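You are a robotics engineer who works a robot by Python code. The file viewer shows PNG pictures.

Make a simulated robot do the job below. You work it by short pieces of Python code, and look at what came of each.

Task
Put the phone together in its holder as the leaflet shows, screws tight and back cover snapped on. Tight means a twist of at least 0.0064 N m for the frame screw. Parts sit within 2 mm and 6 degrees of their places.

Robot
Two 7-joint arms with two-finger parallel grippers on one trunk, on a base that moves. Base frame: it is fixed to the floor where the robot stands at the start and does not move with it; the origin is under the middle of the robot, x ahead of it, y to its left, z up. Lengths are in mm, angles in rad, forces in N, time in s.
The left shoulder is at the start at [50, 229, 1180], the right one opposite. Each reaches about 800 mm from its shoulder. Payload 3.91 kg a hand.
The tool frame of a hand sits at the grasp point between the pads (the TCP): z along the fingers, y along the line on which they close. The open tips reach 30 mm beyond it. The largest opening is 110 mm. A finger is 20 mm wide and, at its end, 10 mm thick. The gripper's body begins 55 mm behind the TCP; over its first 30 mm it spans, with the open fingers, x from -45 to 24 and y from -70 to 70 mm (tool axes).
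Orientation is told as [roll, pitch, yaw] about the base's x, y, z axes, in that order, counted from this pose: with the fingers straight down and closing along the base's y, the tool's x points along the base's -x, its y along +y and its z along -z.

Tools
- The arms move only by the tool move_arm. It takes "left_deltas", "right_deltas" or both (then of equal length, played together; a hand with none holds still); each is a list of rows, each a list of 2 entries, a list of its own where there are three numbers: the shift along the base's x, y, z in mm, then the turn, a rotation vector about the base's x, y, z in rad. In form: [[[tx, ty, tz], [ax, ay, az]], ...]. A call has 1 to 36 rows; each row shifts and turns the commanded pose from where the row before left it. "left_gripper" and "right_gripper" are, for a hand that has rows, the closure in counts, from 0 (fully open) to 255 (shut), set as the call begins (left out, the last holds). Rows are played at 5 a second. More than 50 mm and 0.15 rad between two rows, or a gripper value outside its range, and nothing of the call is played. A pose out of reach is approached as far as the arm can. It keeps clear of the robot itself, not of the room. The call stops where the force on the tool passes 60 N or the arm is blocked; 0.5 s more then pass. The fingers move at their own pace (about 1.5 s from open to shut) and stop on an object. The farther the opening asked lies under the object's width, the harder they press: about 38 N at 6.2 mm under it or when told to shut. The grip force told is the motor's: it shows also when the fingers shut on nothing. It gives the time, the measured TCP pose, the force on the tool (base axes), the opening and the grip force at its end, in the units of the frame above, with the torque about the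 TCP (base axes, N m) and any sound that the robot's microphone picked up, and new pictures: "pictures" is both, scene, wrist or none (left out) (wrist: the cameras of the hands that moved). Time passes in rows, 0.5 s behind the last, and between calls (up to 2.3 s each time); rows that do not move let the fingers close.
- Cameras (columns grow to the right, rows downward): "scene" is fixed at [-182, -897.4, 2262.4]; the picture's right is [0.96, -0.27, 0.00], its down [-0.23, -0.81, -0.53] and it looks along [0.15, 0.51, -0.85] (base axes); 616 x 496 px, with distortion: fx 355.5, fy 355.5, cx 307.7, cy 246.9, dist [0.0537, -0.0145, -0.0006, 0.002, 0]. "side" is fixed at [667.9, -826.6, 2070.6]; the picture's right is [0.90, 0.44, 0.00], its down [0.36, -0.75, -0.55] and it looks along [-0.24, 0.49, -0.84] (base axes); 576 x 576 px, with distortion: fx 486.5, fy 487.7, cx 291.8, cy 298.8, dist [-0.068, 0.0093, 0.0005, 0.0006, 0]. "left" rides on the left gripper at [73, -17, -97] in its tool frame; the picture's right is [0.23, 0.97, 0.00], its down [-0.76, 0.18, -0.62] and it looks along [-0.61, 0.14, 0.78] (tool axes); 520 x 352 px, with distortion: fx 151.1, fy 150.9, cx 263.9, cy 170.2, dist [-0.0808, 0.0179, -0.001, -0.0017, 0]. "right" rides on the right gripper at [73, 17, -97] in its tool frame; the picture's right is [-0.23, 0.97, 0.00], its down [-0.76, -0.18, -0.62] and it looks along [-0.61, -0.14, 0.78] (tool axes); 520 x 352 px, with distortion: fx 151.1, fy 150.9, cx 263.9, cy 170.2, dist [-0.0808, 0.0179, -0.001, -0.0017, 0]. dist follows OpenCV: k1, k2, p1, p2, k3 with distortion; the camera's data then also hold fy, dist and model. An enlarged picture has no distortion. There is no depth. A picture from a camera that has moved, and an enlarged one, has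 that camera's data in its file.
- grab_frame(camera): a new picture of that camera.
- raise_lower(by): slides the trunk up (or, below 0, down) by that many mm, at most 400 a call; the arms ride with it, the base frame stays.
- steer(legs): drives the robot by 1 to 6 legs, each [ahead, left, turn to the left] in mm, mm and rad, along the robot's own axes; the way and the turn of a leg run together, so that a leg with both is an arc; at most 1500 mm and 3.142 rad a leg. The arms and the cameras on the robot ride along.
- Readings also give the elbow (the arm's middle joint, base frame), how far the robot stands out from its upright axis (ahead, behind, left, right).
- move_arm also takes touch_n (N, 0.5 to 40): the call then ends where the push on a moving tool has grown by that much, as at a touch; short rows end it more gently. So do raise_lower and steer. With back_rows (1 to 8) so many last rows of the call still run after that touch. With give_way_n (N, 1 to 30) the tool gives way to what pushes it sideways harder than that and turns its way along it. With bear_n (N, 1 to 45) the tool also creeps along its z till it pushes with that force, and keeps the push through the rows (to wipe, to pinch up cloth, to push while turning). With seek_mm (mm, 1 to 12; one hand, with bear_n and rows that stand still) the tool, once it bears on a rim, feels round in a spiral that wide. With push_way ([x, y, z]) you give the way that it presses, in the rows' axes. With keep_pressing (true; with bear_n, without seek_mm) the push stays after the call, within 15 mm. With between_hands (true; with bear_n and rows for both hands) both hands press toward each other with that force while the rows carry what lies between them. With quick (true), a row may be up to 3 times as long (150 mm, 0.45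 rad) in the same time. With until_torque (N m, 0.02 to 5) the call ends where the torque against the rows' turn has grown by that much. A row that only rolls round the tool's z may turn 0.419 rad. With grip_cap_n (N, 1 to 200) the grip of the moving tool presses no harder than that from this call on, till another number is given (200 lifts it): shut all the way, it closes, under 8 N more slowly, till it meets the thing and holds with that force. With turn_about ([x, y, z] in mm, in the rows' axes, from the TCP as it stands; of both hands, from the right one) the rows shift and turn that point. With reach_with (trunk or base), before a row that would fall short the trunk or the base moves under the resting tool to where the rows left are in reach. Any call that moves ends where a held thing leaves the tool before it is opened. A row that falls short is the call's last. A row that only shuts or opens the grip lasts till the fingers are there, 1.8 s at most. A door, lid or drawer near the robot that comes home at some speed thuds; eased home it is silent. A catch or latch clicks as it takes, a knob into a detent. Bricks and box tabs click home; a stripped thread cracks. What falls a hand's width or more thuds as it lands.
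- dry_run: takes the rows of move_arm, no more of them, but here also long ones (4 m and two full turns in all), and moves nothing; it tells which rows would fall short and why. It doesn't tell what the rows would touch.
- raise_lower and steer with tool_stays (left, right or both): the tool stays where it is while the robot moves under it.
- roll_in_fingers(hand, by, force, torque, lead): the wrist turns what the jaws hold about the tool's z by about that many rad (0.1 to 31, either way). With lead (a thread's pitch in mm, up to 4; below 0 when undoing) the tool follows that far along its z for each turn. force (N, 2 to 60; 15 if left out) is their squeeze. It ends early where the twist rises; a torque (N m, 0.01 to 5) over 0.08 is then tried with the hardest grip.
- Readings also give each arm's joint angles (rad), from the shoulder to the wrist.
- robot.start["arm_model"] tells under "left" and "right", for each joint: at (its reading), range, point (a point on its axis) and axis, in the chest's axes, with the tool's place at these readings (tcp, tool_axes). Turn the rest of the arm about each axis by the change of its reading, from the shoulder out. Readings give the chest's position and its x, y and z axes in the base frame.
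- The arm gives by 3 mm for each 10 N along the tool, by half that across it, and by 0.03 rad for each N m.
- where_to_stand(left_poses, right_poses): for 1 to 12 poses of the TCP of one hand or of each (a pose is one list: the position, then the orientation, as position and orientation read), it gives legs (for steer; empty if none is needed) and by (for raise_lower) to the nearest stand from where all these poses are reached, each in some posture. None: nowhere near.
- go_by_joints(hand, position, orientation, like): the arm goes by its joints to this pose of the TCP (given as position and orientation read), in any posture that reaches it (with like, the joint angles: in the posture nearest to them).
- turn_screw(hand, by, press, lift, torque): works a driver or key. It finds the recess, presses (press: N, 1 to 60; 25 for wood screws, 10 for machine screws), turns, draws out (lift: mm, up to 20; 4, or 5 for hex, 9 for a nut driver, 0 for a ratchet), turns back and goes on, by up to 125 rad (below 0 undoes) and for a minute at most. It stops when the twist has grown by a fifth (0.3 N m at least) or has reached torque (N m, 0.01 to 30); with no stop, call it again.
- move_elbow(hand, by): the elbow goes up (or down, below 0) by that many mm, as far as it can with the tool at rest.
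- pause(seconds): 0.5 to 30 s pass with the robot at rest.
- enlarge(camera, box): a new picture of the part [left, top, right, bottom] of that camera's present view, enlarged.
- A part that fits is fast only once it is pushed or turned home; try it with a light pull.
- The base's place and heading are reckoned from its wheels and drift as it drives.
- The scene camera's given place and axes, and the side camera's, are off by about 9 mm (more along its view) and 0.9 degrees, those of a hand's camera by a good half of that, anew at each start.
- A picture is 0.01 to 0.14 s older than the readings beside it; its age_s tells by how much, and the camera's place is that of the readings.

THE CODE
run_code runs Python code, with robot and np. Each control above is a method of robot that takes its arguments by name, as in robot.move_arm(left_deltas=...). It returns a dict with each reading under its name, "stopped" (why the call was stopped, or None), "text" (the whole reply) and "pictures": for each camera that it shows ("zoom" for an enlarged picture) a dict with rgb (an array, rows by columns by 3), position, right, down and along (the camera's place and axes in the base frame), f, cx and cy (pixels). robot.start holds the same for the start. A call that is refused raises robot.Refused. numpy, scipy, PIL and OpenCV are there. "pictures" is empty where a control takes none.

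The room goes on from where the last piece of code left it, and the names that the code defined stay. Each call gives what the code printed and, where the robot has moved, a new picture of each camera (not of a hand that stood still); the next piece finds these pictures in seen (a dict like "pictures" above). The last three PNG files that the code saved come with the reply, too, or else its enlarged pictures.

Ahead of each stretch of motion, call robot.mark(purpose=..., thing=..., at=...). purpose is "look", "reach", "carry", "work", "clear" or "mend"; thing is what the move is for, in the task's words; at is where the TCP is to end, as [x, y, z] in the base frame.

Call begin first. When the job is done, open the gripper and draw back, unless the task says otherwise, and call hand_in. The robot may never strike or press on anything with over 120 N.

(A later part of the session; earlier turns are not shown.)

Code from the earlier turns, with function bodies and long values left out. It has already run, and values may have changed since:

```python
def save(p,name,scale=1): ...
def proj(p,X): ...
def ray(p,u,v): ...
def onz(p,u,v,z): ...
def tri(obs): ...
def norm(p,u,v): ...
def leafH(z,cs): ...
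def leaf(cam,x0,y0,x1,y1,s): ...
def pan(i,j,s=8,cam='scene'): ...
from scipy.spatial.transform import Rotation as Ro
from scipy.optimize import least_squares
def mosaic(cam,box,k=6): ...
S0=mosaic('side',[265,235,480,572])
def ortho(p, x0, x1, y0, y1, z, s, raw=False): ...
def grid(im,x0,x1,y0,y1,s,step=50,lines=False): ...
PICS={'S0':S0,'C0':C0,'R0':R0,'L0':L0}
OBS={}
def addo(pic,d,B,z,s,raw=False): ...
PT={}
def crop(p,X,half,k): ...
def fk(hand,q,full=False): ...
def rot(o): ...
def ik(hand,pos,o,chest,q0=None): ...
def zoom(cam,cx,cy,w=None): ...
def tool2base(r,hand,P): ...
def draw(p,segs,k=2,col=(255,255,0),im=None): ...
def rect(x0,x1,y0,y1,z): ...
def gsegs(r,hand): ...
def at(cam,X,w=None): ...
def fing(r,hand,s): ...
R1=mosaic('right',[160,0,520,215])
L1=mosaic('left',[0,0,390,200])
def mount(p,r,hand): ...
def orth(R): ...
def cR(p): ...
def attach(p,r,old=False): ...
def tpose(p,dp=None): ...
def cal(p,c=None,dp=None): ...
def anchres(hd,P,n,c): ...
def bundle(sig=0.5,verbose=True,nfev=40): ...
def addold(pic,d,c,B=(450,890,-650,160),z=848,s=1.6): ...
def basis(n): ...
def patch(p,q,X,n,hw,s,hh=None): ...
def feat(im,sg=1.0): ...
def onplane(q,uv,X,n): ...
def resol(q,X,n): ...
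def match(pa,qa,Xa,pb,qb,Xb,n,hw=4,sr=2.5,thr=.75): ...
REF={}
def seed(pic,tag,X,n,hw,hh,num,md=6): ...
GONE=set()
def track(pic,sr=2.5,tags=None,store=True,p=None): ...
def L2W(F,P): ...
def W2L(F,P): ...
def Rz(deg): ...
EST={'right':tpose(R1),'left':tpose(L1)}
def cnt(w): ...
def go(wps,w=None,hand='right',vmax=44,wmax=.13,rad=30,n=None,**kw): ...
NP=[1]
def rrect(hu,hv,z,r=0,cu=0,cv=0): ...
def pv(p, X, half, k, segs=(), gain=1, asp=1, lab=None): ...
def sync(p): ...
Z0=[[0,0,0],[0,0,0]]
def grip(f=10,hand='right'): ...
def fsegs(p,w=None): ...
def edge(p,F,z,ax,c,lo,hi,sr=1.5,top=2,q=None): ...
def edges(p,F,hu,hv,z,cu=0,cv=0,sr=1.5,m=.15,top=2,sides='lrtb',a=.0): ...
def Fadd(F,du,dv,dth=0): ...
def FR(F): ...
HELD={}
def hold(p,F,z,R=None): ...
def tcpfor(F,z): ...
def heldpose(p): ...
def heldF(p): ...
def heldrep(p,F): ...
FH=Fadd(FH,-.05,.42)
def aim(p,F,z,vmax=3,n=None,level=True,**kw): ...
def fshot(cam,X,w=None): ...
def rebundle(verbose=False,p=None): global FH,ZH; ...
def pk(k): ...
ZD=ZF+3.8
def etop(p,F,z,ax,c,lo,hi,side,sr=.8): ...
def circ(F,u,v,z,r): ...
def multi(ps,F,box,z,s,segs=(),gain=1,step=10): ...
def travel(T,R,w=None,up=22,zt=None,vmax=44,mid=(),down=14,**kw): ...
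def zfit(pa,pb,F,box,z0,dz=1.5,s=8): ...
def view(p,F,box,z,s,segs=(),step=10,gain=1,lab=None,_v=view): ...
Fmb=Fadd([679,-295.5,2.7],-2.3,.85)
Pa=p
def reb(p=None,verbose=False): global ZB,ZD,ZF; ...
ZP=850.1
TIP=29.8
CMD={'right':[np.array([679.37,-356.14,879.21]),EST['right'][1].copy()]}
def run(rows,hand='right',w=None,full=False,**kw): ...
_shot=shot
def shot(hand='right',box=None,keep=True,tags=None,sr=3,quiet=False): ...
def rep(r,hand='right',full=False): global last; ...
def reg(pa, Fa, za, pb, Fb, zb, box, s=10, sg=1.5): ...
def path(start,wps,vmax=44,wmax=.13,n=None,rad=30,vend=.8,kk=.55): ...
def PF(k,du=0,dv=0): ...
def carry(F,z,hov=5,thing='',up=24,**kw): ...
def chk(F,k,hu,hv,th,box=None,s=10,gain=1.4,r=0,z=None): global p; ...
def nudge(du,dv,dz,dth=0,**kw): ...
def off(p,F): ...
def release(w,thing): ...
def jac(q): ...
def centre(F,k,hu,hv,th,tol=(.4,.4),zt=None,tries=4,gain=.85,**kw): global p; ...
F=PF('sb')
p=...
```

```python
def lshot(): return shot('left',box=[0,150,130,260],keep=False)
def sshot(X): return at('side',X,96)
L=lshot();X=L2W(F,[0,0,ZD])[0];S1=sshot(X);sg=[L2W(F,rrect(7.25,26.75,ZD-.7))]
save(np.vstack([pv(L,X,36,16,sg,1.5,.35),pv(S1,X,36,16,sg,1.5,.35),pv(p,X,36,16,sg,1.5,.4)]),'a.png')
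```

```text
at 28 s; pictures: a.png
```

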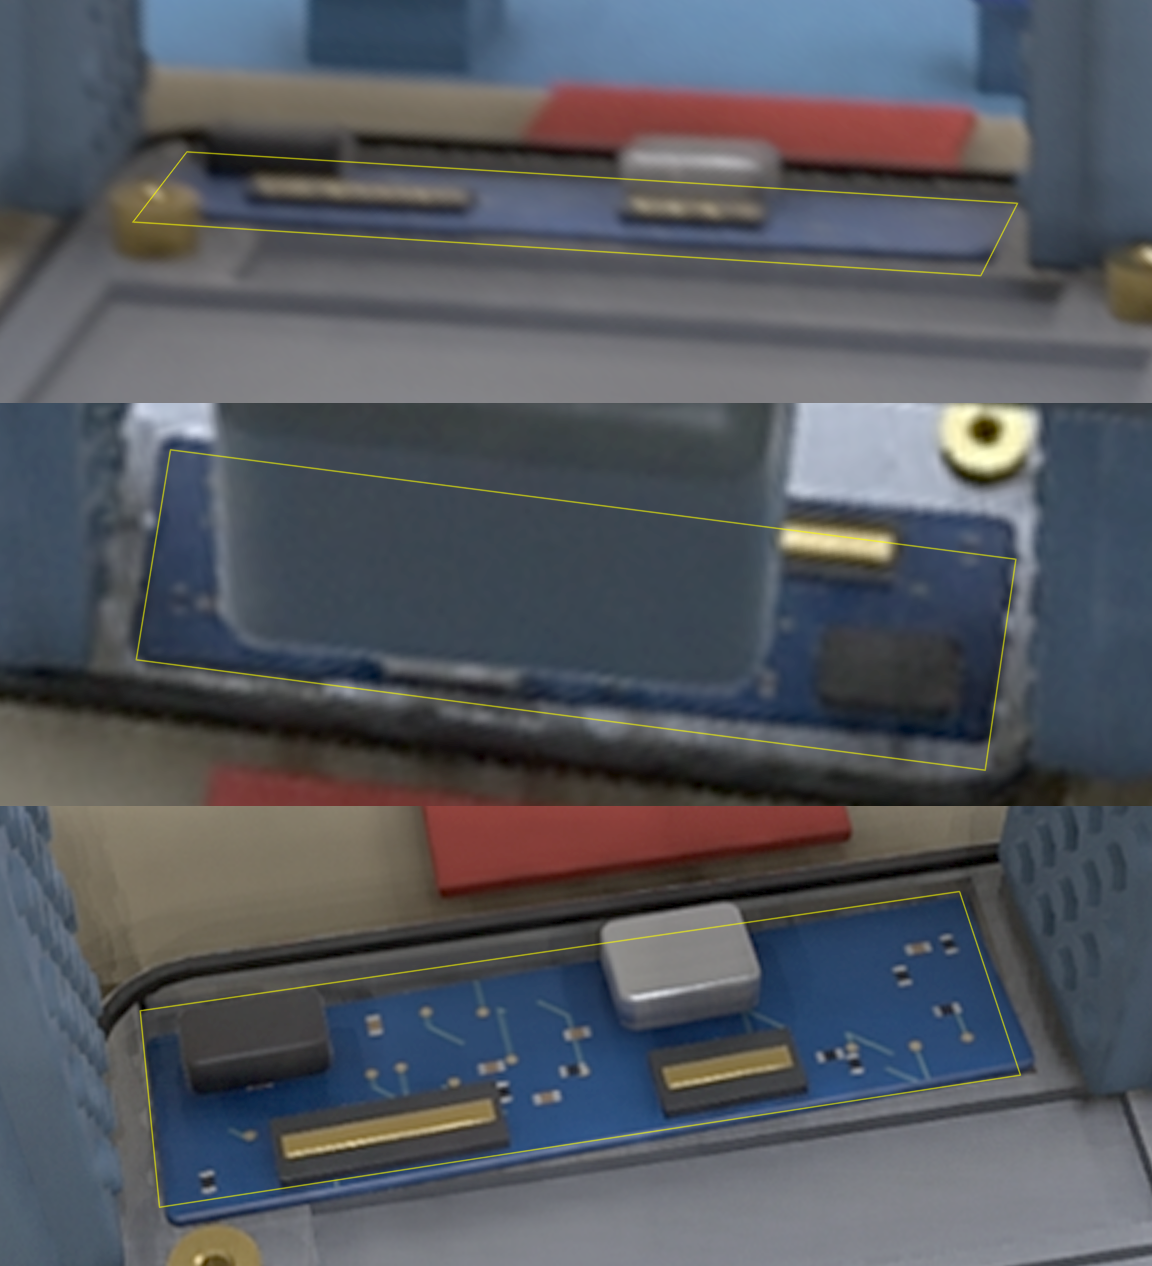

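```python
def TP(F,u,v,ztip): return L2W(F,[u,v,ztip+TIP])[0]
def tips(p,F): o=W2L(F,tpose(p)[0])[0];print('   TCP in part frame %.2f %.2f, tips above deck %.2f'%(o[0],o[1],o[2]-TIP-ZD));return o
sync(p);YV=FH[2]-90
robot.mark(purpose='mend',thing='sub board',at=TP(F,-16.4,-19.7,ZD+.8).tolist())
travel(TP(F,-21,-19.7,ZD+.9),Rz(YV),up=7,down=6,vmax=14)
p=shot();tips(p,F)
save(view(p,F,(-35,15,-33,33),ZD,8,[L2W(F,rrect(7.25,26.75,ZD-.7))]+fsegs(p),5,1.4),'a.png')
```

```text
t 29.4 pos [550.2, -282.6, 890.5] F [-0.2, 0.1, 0.3] M [0.0, 0.0, 0.01] w 57.4 g 0.0
R30 n 36 TCP [ 549.82 -283.34  890.12] dp [-0.41 -1.35 -0.25] vs aim [ 0.16 -0.6   1.38] e [-0.77 -0.44  0.29] [0.27 0.04 0.27]
   TCP in part frame -20.39 -19.57, tips above deck 2.28
at 29 s; pictures: scene, right, side, a.png
```

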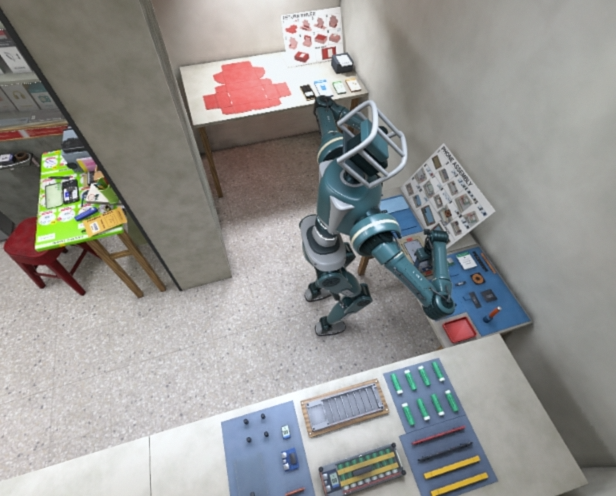

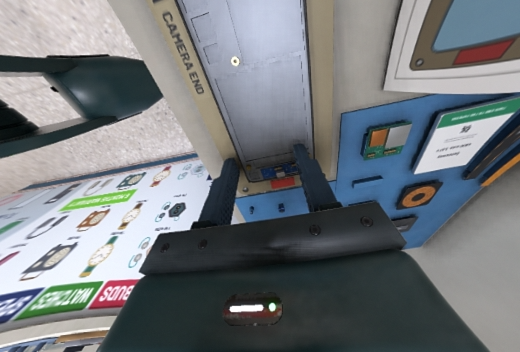

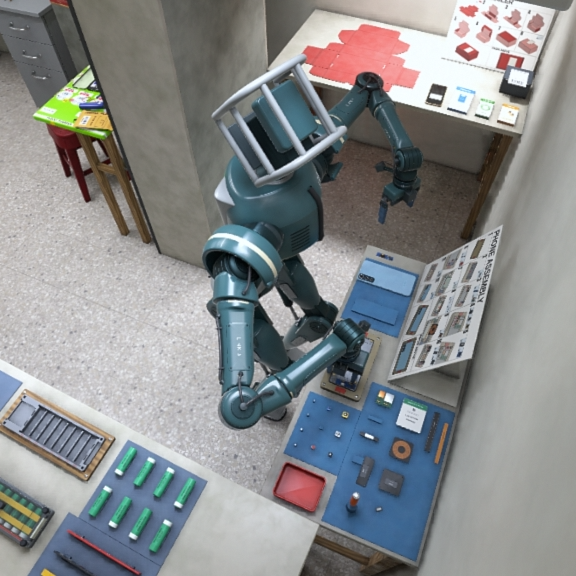

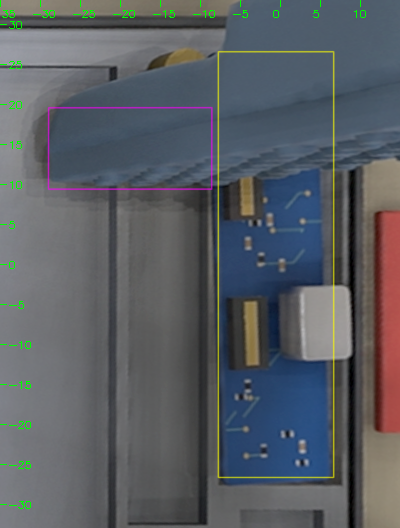

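```python
sync(p);Rm=FR(FH)
run([[(Rm@d).tolist(),[0,0,0]] for d in np.array([[0,0,-1.3],[1.6,0,0],[1.4,0,0],[.9,0,0],[0,0,0]])])
p=shot();tips(p,F);L=lshot();S1=sshot(X)
save(np.vstack([pv(L,X,36,14,sg,1.5,.3),pv(S1,X,36,14,sg,1.5,.35),pv(p,X,36,14,sg,1.5,.4)]),'a.png')
```

```text
t 30.6 pos [550.2, -287.1, 888.4] F [-0.7, 0.9, -0.3] M [-0.01, 0.0, 0.01] w 57.4 g 0.1
R31 n 29 TCP [ 550.53 -286.88  888.01] dp [-0.02 -0.46 -0.09] vs aim [ 0.52  0.35 -0.81] e [-0.25 -0.08 -0.53] [0.27 0.03 0.26]
   TCP in part frame -16.82 -19.03, tips above deck 0.16
at 31 s; pictures: scene, right, side, a.png
```

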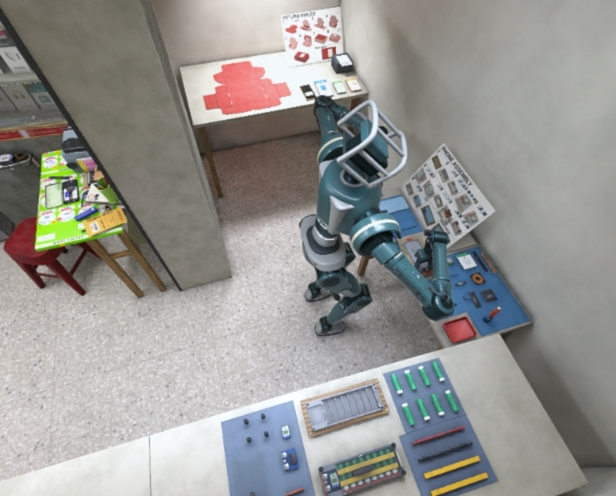

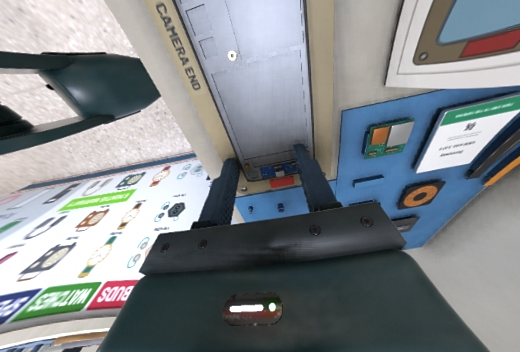

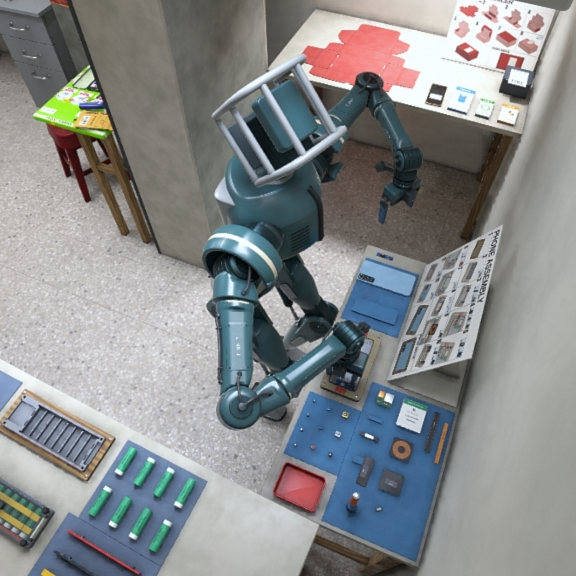

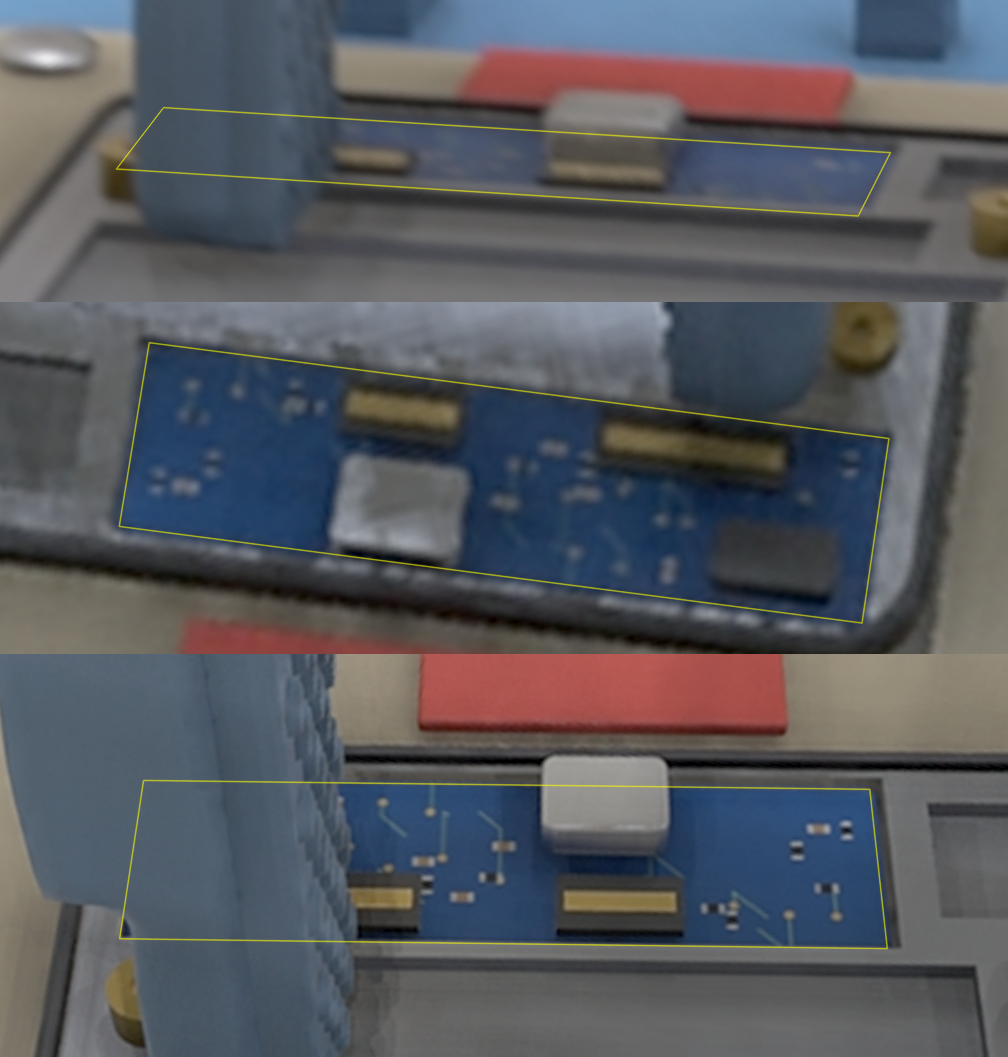

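```python
EM=np.array([-.5,.5,-.5])
def syncm(p,rho=(.5,.4,.2)):
    # expect the next move's error to fall partly back to its mean
    T,R=tpose(p);e=T-p['CMD'][0];EST['right']=(p['CMD'][0]+EM+np.array(rho)*(e-EM),R)
edges(Pa,Fmb,19.25,21.25,851.1,a=.2,sr=.8,top=1)
syncm(p,(0,0,0))
robot.mark(purpose='reach',thing='main board',at=TP(Fmb,-7,.5,851.7).tolist())
T0=EST['right'][0];T=TP(Fmb,-7,.5,851.7)
go([(T0+[0,2,20],None),([T[0],T[1],T0[2]+20],Rz(YV)),(T,None)],rad=14)
p=shot();o=W2L(Fmb,tpose(p)[0])[0];print(o,o[2]-TIP)
save(view(p,Fmb,(-25,25,-42,42),851.1,8,fsegs(p)+[L2W(Fmb,rrect(19.25,21.25,851.1))],5,1.4),'a.png')
```

```text
l -19.25 [(-19.05, 293)] | [(-19.01, 328)]
   r 19.25 [(19.49, 183)] | [(19.49, 158)]
   t 21.25 [(20.45, -371)] | [(21.49, -118)]
   b -21.25 [(-21.05, -186)] | [(-21.01, -219)]
t 32.7 pos [679.5, -286.5, 881.9] F [0.4, 0.5, 0.1] M [0.0, 0.0, -0.04] w 57.4 g 0.2
R33 n 21 TCP [ 680.29 -287.54  882.09] dp [ 0.08 -1.1   0.16] vs aim [ 0.38 -1.39  0.59] e [-0.12 -0.89  0.09] [ 0.13 -0.1   0.22]
[ -5.59   0.81 882.09] 852.2921871464729
at 33 s; pictures: scene, right, side, a.png
```

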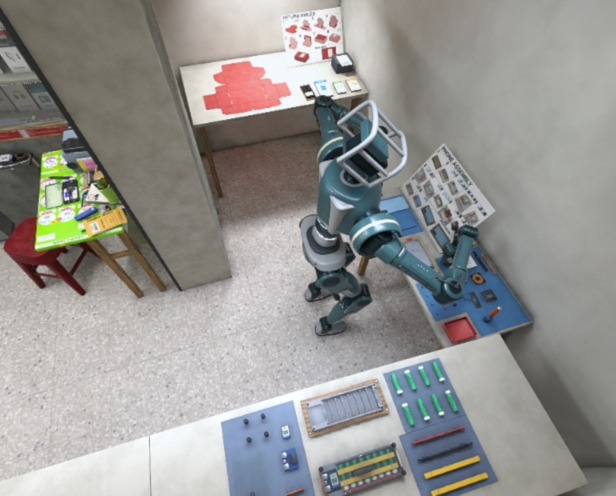

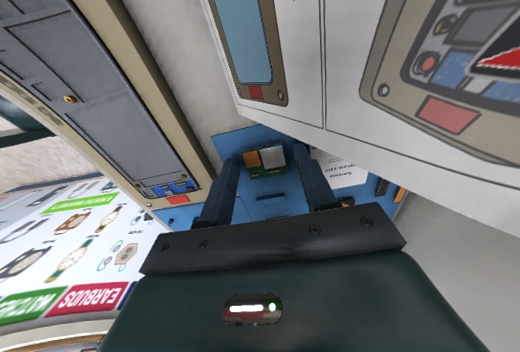

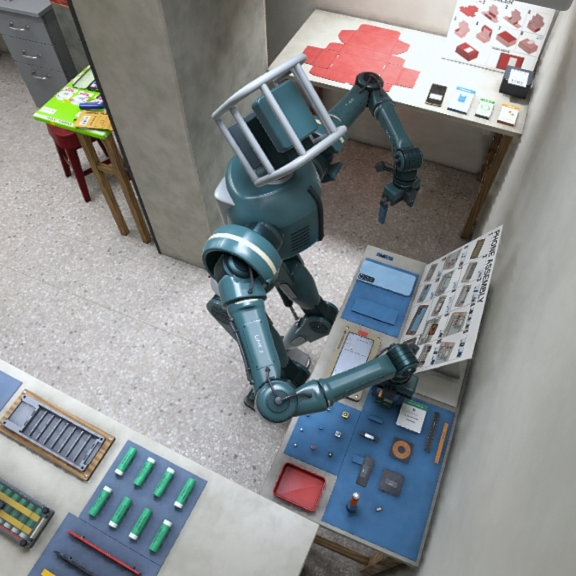

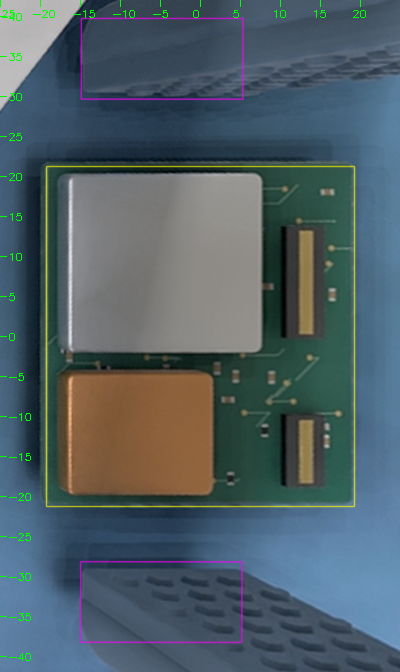

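```python
Fmb=Fadd(Fmb,.23,.23);Pb=p
sync(p);grip(7);GONE.add('mb');p=shot()
Fh=reg(Pb,Fmb,851.1,p,Fmb,851.1,(-18,18,-19,19))
edges(p,Fh,19.25,21.25,851.1,a=.2,sr=.8,sides='lr')
save(view(p,Fh,(-25,25,-30,30),851.1,8,fsegs(p)+[L2W(Fh,rrect(19.25,21.25,851.1))],5,1.4),'a.png')
```

```text
t 34.3 pos [679.5, -286.4, 881.8] F [0.13, 0.0, 0.11] M [0.03, 0.0, -0.01] w 39.0 g 9.2
R34 n 14 TCP [ 680.26 -287.44  881.96] dp [ 0.09 -1.1   0.12] vs aim [-0.03  0.1  -0.14] e [-0.15 -0.79 -0.04] [ 0.13 -0.1   0.24]
reg [-0.    0.36 -0.08] ncc 0.99
   l -19.25 [(-19.69, 163), (-19.33, -201)] | [(-19.65, 199), (-19.29, -220)]
   r 19.25 [(18.69, 96)] | [(18.61, 69), (19.05, -28)]
at 34 s; pictures: scene, right, side, a.png
```

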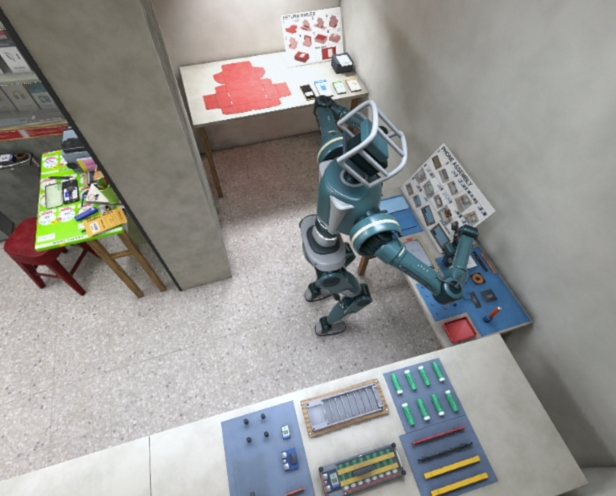

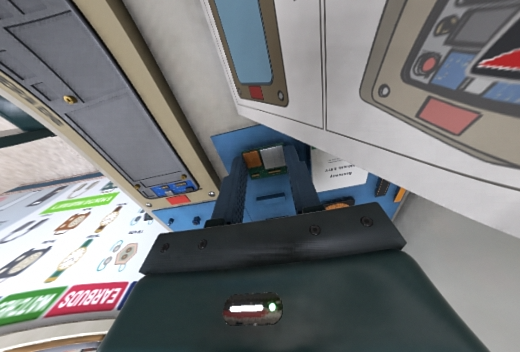

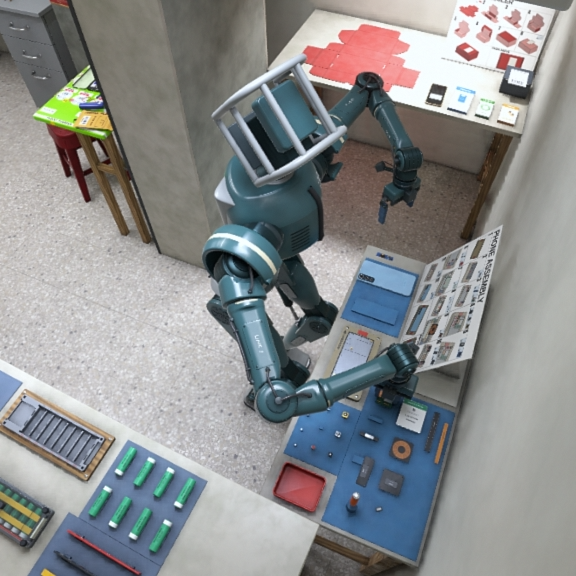

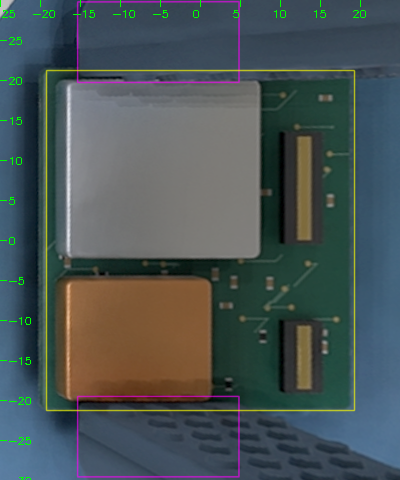

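```python
hold(p,Fadd(Fh,-.12,0),ZP);syncm(p,(0,0,0));EM=np.array([-.4,.3,-.4])
F=PF('mb');carry(F,ZD,3.5,'main board',up=20)
p=chk(F,'mb',19.25,21.25,1,s=8)
def phoff(p,ks=('fc','ear','gold','silv','blk')):
    for k in ks: print(k);edges(p,FH,z=ZD,**pk(k),sr=.9,m=.3,sides='rb')
phoff(p,('fc','gold'))
```

```text
t 36.6 pos [570.1, -174.7, 894.5] F [0.4, -1.3, -0.5] M [-0.02, 0.03, -0.01] w 38.9 g 8.9
R35 n 24 TCP [ 570.32 -175.08  894.13] dp [-0.34 -0.89 -0.15] vs aim [-0.52  0.43  0.73] e [-1.02  0.93  0.23] [0.07 0.05 0.13]
held part in target frame [ -0.43  -0.6  862.28] turn about u,v,z [-0.15 -0.05 -0.11]
   tips above deck 6.29
fc
   r -70.44 [(-71.06, -320), (-70.3, 401)] | [(-71.1, -312), (-70.3, 357)]
   b -5.80 [(-5.78, -466), (-5.42, 349)] | [(-5.82, -465), (-5.42, 305)]
gold
   r -64.94 [(-65.68, -260), (-64.84, 334)] | [(-65.68, -252), (-64.8, 317)]
   b -34.36 [(-34.34, -418), (-33.62, 310)] | [(-34.34, -385), (-33.58, 291)]
at 37 s; pictures: scene, right, side, a.png
```

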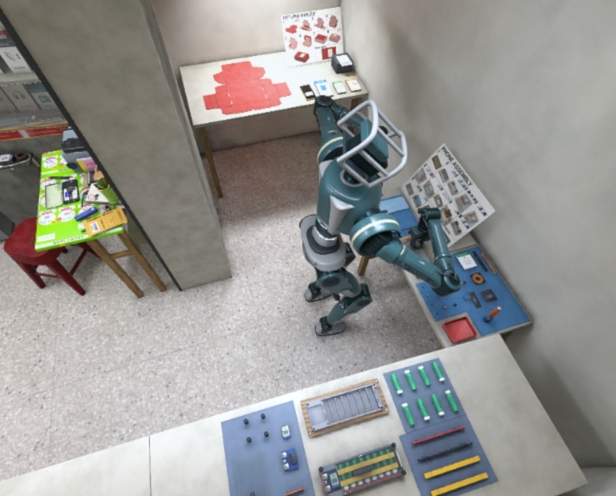

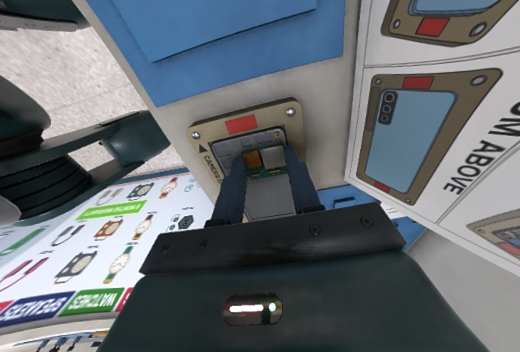

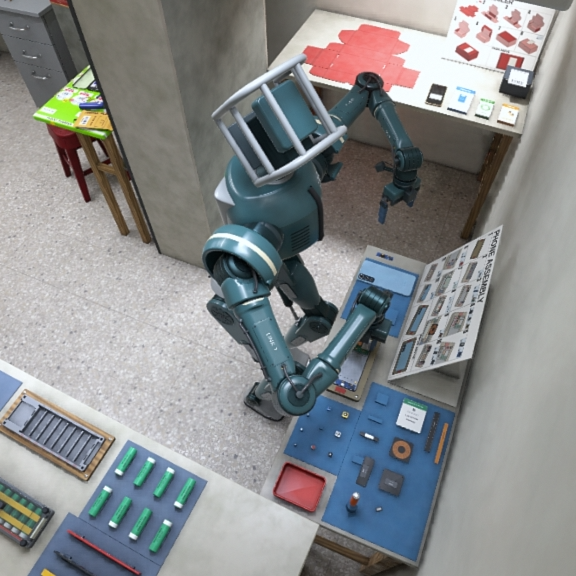

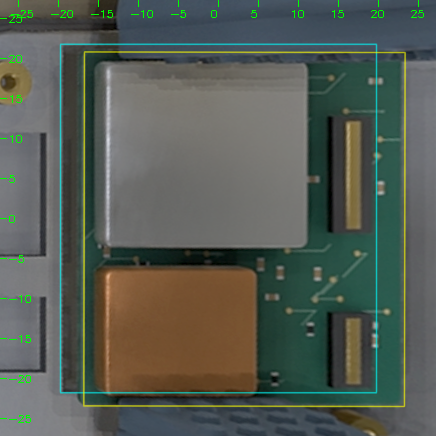

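```python
def aim(p,F,z,vmax=3,rho=(.6,.5,.3),**kw):
    syncm(p,rho);T,R=tcpfor(F,z);R0_=EST['right'][1]
    if Ro.from_matrix(R@R0_.T).magnitude()<.005: R=R0_;T=np.array([F[0],F[1],z])-R@HELD['t']
    T0=EST['right'][0];wp=[(T,R)]
    if T0[2]-T[2]>2.5: wp=[([T[0],T[1],T0[2]-.45*(T0[2]-T[2])],R),(T,R)]
    return go(wp,vmax=vmax,rad=1,n=1,**kw)
aim(p,F,ZD-.6)
p=chk(F,'mb',19.25,21.25,1,s=8)
```

```text
t 37.3 pos [571.1, -175.6, 889.3] F [0.7, 0.4, 0.0] M [-0.03, -0.01, -0.02] w 38.9 g 8.9
R36 n 22 TCP [ 571.84 -175.38  889.96] dp [-0.16  0.18 -0.09] vs aim [0.9  0.1  0.66] e [0.13 0.72 0.45] [0.1  0.02 0.12]
held part in target frame [ -0.08   0.92 858.11] turn about u,v,z [-0.12 -0.02 -0.13]
   tips above deck 2.11
at 37 s; pictures: scene, right, side, a.png
```

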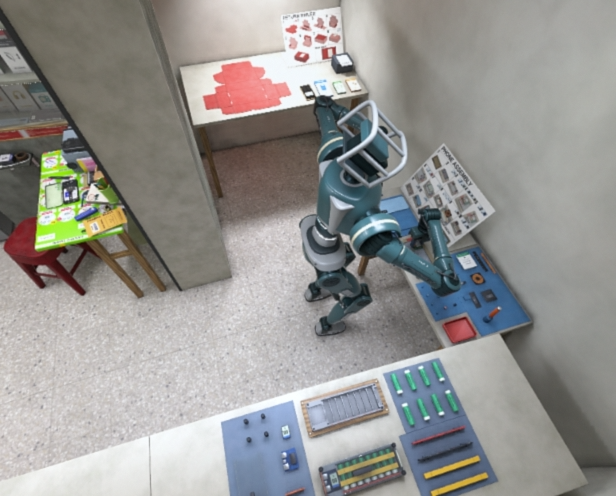

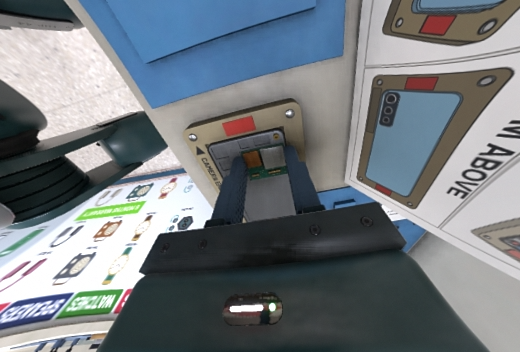

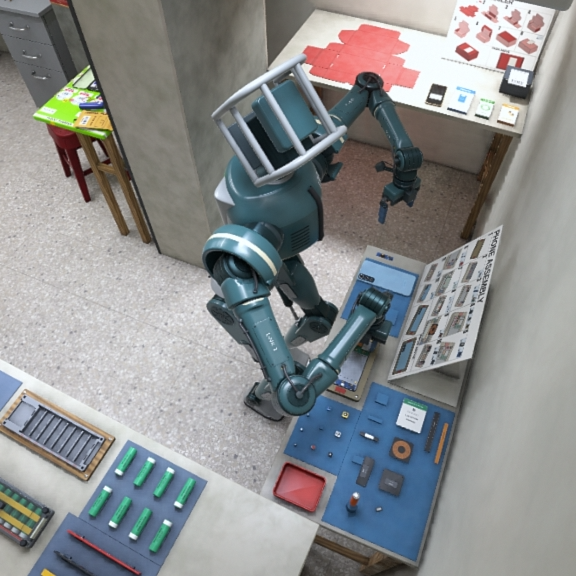

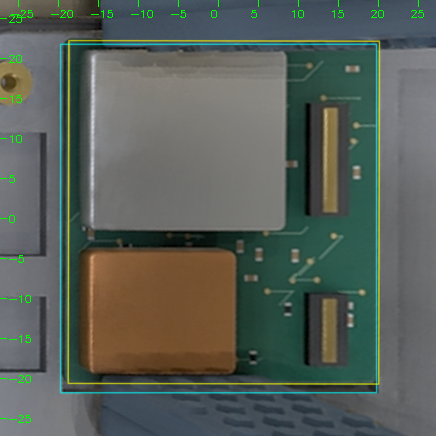

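```python
def slide(p,F,dz,rho=(.6,.5,.5),**kw):
    syncm(p,rho);o=W2L(F,EST['right'][0]+EST['right'][1]@HELD['t'])[0];Rm=FR(F);z=off(p,F)[2]+dz-o[2]
    return run([[(Rm@[-o[0],-o[1],.15*z]).tolist(),[0,0,0]],[[0,0,.45*z],[0,0,0]],[[0,0,.4*z],[0,0,0]],Z0],**kw)
slide(p,F,-1.1)
p=chk(F,'mb',19.25,21.25,1,s=8)
```

```text
t 38.2 pos [570.1, -175.4, 889.6] F [0.1, -0.2, 0.8] M [-0.03, 0.02, -0.02] w 38.9 g 9.0
R37 n 21 TCP [ 570.23 -175.49  888.86] dp [-0.25 -0.77  0.2 ] vs aim [-0.7   0.02  0.  ] e [-0.78  0.53  0.03] [0.1  0.   0.14]
held part in target frame [ -0.05  -0.68 857.01] turn about u,v,z [-0.1  -0.02 -0.11]
   tips above deck 1.02
at 38 s; pictures: scene, side, a.png
```

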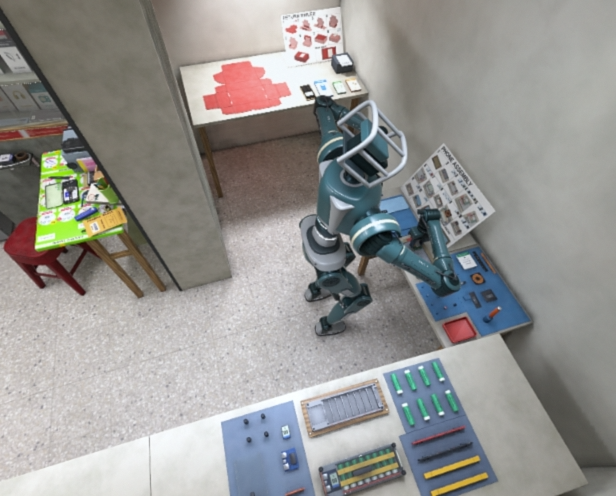

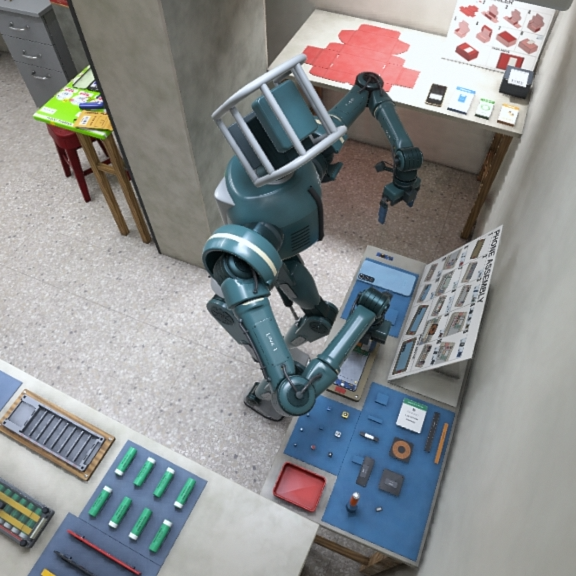

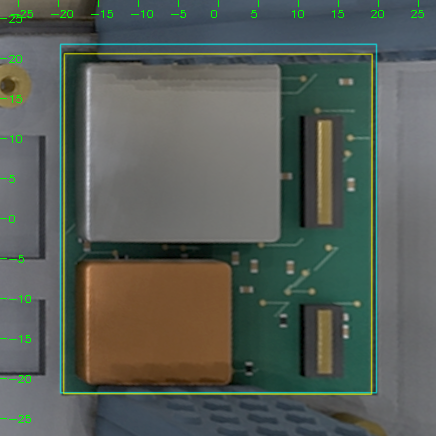

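```python
sync(p);release(44,'main board');p=shot();phoff(p,('fc','gold'))
im0=view(p,F,(-34,26,-50,28),ZD-.5,7,[L2W(F,rrect(19.25,21.25,ZD-.5))],5,1.4)
L=lshot();im1=pv(L,L2W(F,[0,0,ZD])[0],40,10,[L2W(F,rrect(19.25,21.25,ZD-.5))],1.4,.68)
def hs(ims):
    H=max(a.shape[0] for a in ims);return np.hstack([np.pad(a,((0,H-a.shape[0]),(0,2),(0,0))) for a in ims])
def vs(ims):
    W=max(a.shape[1] for a in ims);return np.vstack([np.pad(a,((0,2),(0,W-a.shape[1]),(0,0))) for a in ims])
save(hs([im0,im1]),'a.png')
SM=dict(blk=[608,-491.5],silv=[605,-435.5],gold=[602.5,-380],fc=[557.5,-383],mot=[562.5,-492.5])
save(vs([hs([view(q_,SM[k]+[2.7],(-12,12,-12,12),853.5,10,(),5,1.4) for k in SM]) for q_ in(S0,R1,L1)]+[hs([pv(L,SM[k]+[851],12,10,(),1.4) for k in SM])]),'b.png')
```

```text
t 38.8 pos [570.0, -175.8, 889.6] F [0.3, 0.15, -0.05] M [-0.01, 0.01, -0.01] w 43.7 g 0.0
R38 n 20 TCP [ 570.02 -175.92  888.81] dp [-0.32 -0.81  0.15] vs aim [-0.21 -0.43 -0.05] e [-0.99  0.09 -0.02] [0.12 0.01 0.16]
fc
   r -70.44 [(-71.18, -260), (-70.38, 297)] | [(-71.18, -254), (-70.38, 281)]
   b -5.80 [(-6.18, -432), (-5.78, 314)] | [(-6.14, -392), (-5.74, 309)]
gold
   r -64.94 [(-65.72, -233), (-64.84, 297)] | [(-65.76, -220), (-64.88, 276)]
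   b -34.36 [(-34.7, -392), (-33.9, 307)] | [(-34.7, -379), (-33.9, 293)]
at 39 s; pictures: scene, right, side, a.png, b.png
```

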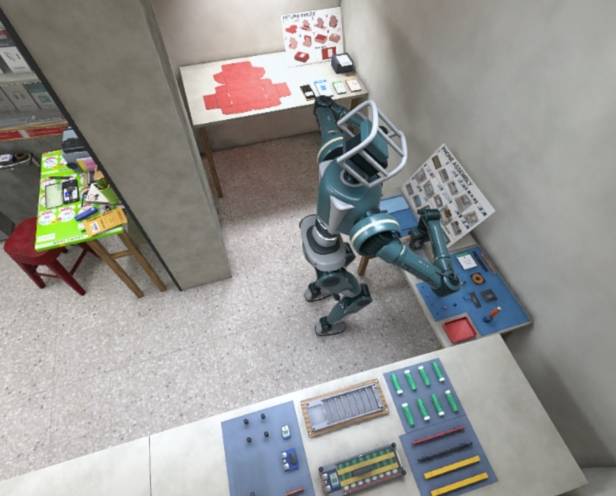

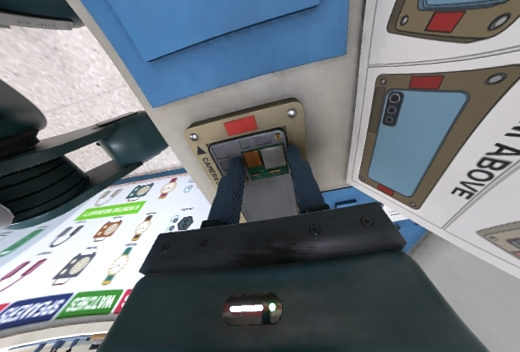

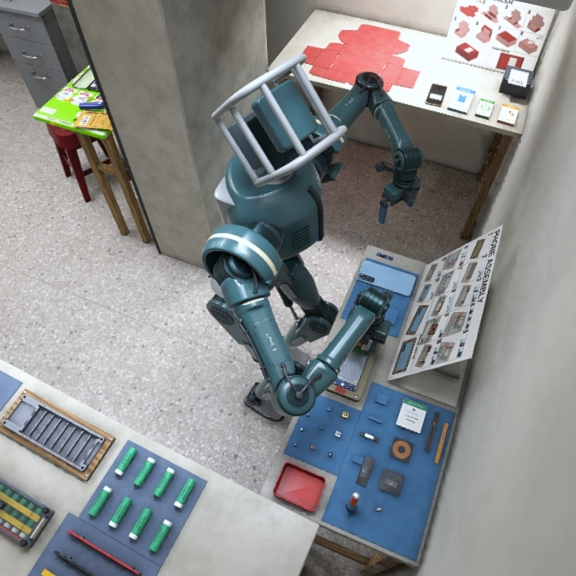

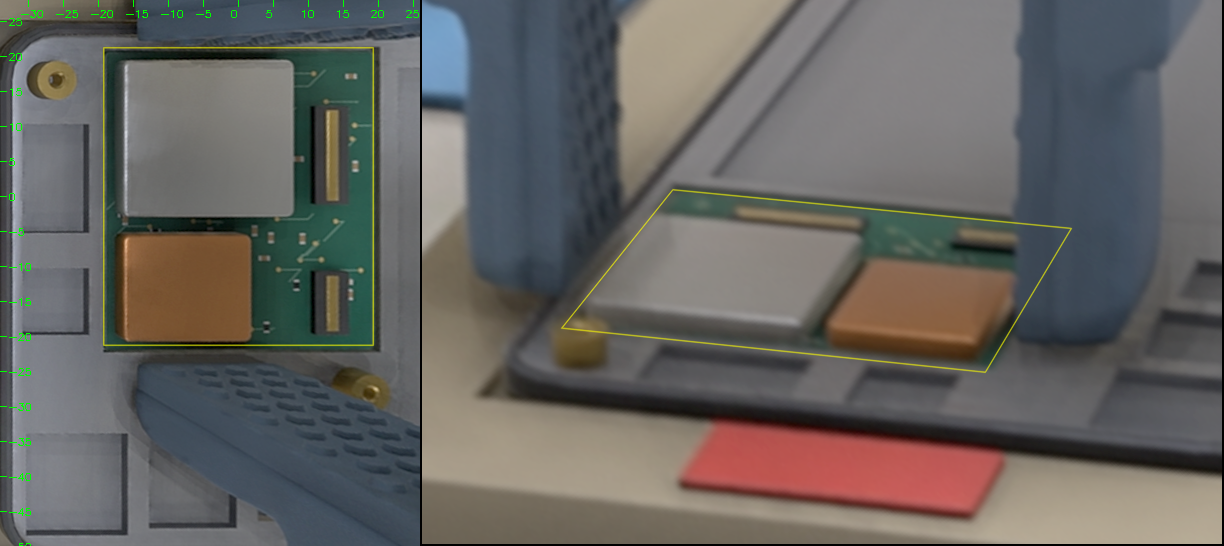

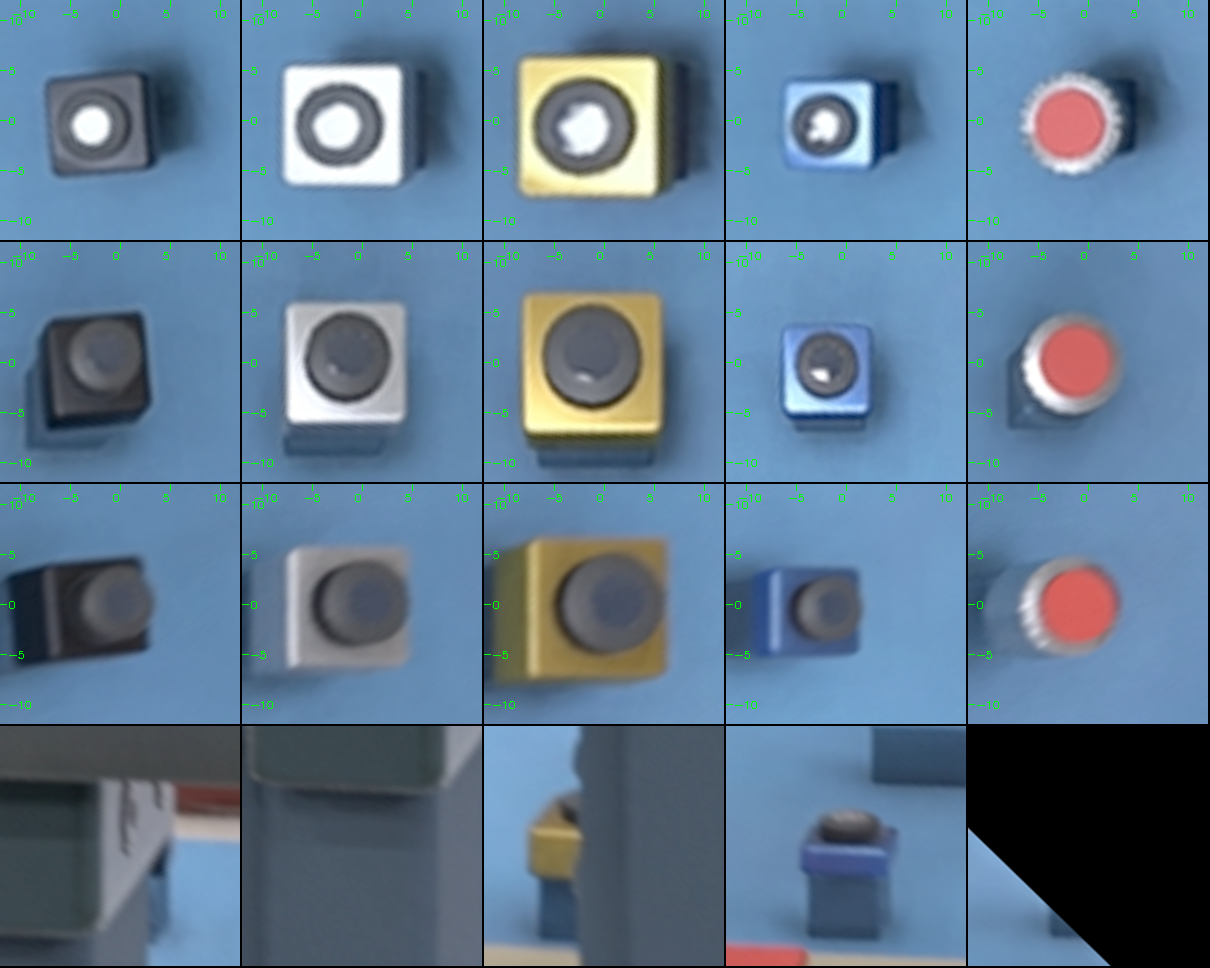

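```python
CH=Ro.from_rotvec([0,0,.0091]).as_matrix();KX=np.zeros(16)
def fkw(q,x=None):
    x=KX if x is None else x;T,A=fk('right',np.array(q)+x[:7]);Cq=Ro.from_rotvec(x[10:13]).as_matrix()@CH
    return Cq@T+np.array([217,-58,1180])+x[7:10]+Cq@A@x[13:16],Cq@A
def fitfk():
    global KX
    ps=[P_ for n_,P_ in PICS.items() if n_[0]=='R' and 'q' in P_ and sum(1 for k in REF if (k,n_) in OBS)>=14 and abs(P_['chest'][2]-1179.7)<.3]
    def f(x):
        r=[]
        for P_ in ps:
            T,A=fkw(P_['q'],x);Tv,Rv=tpose(P_);r+=[(T-Tv)/.25,Ro.from_matrix(A@Rv.T).as_rotvec()/.001]
        return np.concatenate(r+[x[:7]/.004,x[7:10]/3,x[10:13]/.003,x[13:]/.7])
    s=least_squares(f,KX,x_scale=[.001]*7+[1]*3+[.001]*3+[1]*3);KX=s.x;r=s.fun[:6*len(ps)].reshape(-1,6);print('fk rms',r[:,:3].std(0)*.25,np.degrees(r[:,3:].std(0)*.001),len(ps))
fitfk()
def shot(hand='right',box=None,keep=True,tags=None,sr=2.5,quiet=False):
    if hand=='left': return _shot(hand,box,keep,tags,sr,True)
    p=attach(mosaic(hand,box or [40,0,500,215]),last);NP[0]+=1;n='R%d'%NP[0];p.update(name=n,cmd=EST[hand],q=last['right_joint angles'],chest=last['chest position'],CMD=[a.copy() for a in CMD['right']])
    Tk,Rk=fkw(p['q']);Tk=Tk+[0,0,p['chest'][2]-1179.7 if abs(p['chest'][2]-1179.7)>.3 else 0]
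    d0=np.r_[Tk-p['Tp'],Ro.from_matrix(Rk@p['TR'].T).as_rotvec()];p['dp']=d0.copy();med=-1
    for it in range(2):
        o=track(n,sr if it==0 else 1.0,tags,False,p);o={k:v for k,v in o.items() if sum((k,pp) in OBS for pp in PICS)>1}
        if len(o)<2: break
        X=np.array([PT[k] for k in o]);uv=np.array(list(o.values()))
        def f(d):
            e=(proj(cal(p,None,d),X)-uv)/.45;w=1/np.sqrt(1+(e**2).sum(1)/4)
            return np.r_[(e*w[:,None]**.75).ravel(),(d-d0)/np.array([.25,.25,.25,.0009,.0009,.0009])]
        p['dp']=least_squares(f,p['dp'],x_scale=[1,1,1,.005,.005,.005]).x;med=np.median(np.linalg.norm(proj(cal(p),X)-uv,axis=1))
    if keep:
        PICS[n]=p
        for k in o: OBS[(k,n)]=o[k]
    T,R=tpose(p);print(n,'n',len(o),'med %.2f'%med,'TCP',T,'-fk',T-Tk,'vs aim',T-EST[hand][0],'e',T-CMD['right'][0]);return p
SM=dict(blk=Fadd([608,-491.5,2.7],-2.3,-.2,4),silv=Fadd([605,-435.5,2.7],-1.8,-.4),gold=Fadd([602.5,-380,2.7],-1.4,-.5),fc=Fadd([557.5,-383,2.7],-1.8,-.3),mot=Fadd([562.5,-492.5,2.7],-1.6,-.2))
syncm(p,(0,0,0));T0=EST['right'][0]
go([(T0+[0,0,16],None)],vmax=12,n=0)
F0=SM['blk'];T=TP(F0,-6.5,0,ZP+1.8)
robot.mark(purpose='reach',thing='black camera module',at=T.tolist())
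go([([T[0],T[1],T0[2]+16],Rz(F0[2]-90)),(T,None)],w=20,rad=16)
p=shot();o=W2L(F0,tpose(p)[0])[0];print(o,o[2]-TIP-ZP)
def pair(F0,z,hu,hv,ps=None,s=16,m=5,r=0): return hs([view(q_,F0,(-hu-m,hu+m,-hv-m,hv+m),z,s,[L2W(F0,rrect(hu,hv,z,r))],2,1.6) for q_ in ps or(S0,p)])
save(pair(F0,853.3,4.75,4.75),'a.png')
```

```text
fk rms [0.19 0.22 0.22] [0.04 0.05 0.06] 24
t 40.1 pos [570.1, -176.1, 904.6] F [0.2, 0.4, -0.3] M [0.03, 0.0, 0.02] w 43.7 g 0.1
t 42.9 pos [606.6, -482.3, 882.4] F [0.2, -0.7, -0.2] M [-0.01, 0.04, 0.01] w 19.8 g 0.1
R40 n 7 med 0.61 TCP [ 606.95 -483.42  881.36] -fk [-0.05 -0.64 -0.06] vs aim [ 0.01 -0.66 -0.34] e [-0.39 -0.36 -0.74]
[ -5.84  -0.07 881.36] 1.4597613060534513
at 43 s; pictures: scene, right, side, a.png
```

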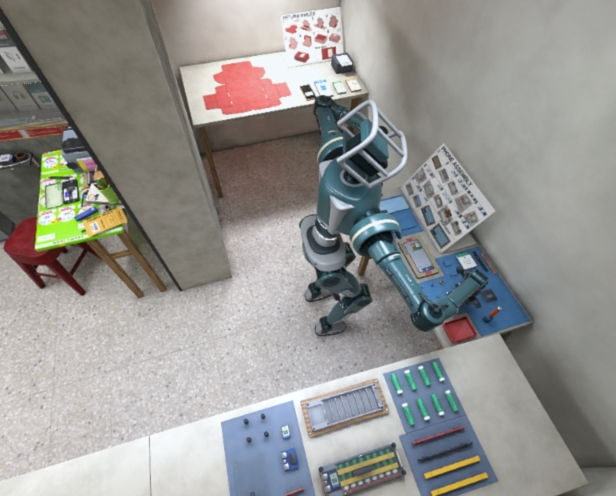

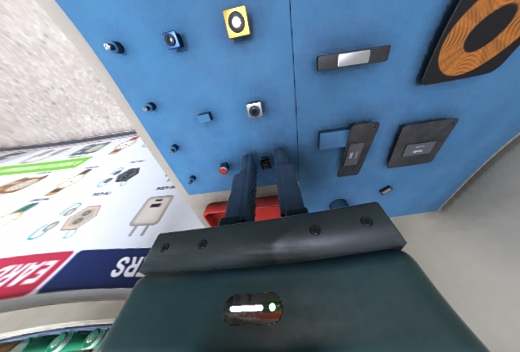

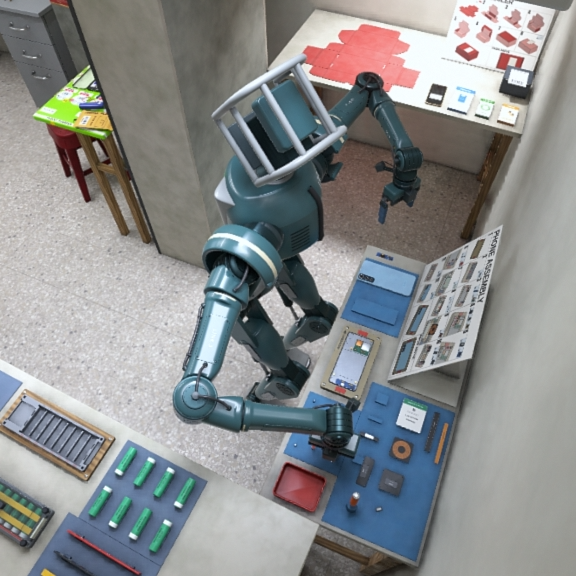

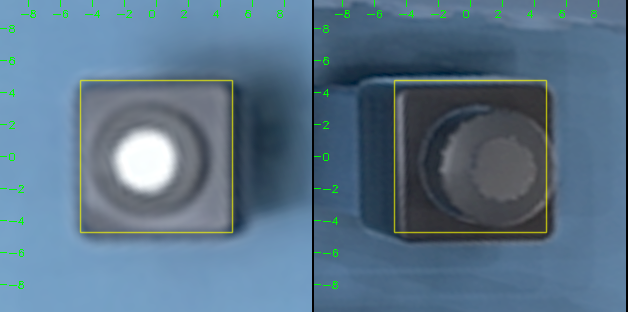

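```python
Pb=p;sync(p);grip(6);p=shot()
edges(p,F0,4.75,4.75,ZP,sr=1.2,sides='l',m=.3);edges(p,F0,4.75,4.75,853.9,sr=1.2,sides='lr',m=.3,top=3)
print(W2L(F0,tpose(p)[0]))
save(pair(F0,853.9,4.75,4.75,(Pb,p),20),'a.png')
```

```text
t 44.3 pos [606.6, -482.2, 882.4] F [0.13, -0.15, 0.21] M [0.01, 0.01, 0.01] w 9.5 g 6.9
R41 n 7 med 0.85 TCP [ 607.   -483.32  881.34] -fk [ 0.   -0.54 -0.08] vs aim [ 0.06  0.09 -0.02] e [-0.33 -0.27 -0.76]
   l -4.75 [(-4.87, -23), (-4.39, -67)] | [(-4.87, 42), (-4.43, -156)]
   l -4.75 [(-4.43, 138), (-4.07, -176)] | [(-4.47, 277), (-4.07, -264)]
   r 4.75 [(5.19, 217)] | [(3.87, -24), (5.19, 79), (5.59, -25)]
[[ -5.93   0.   881.34]]
at 44 s; pictures: scene, right, side, a.png
```

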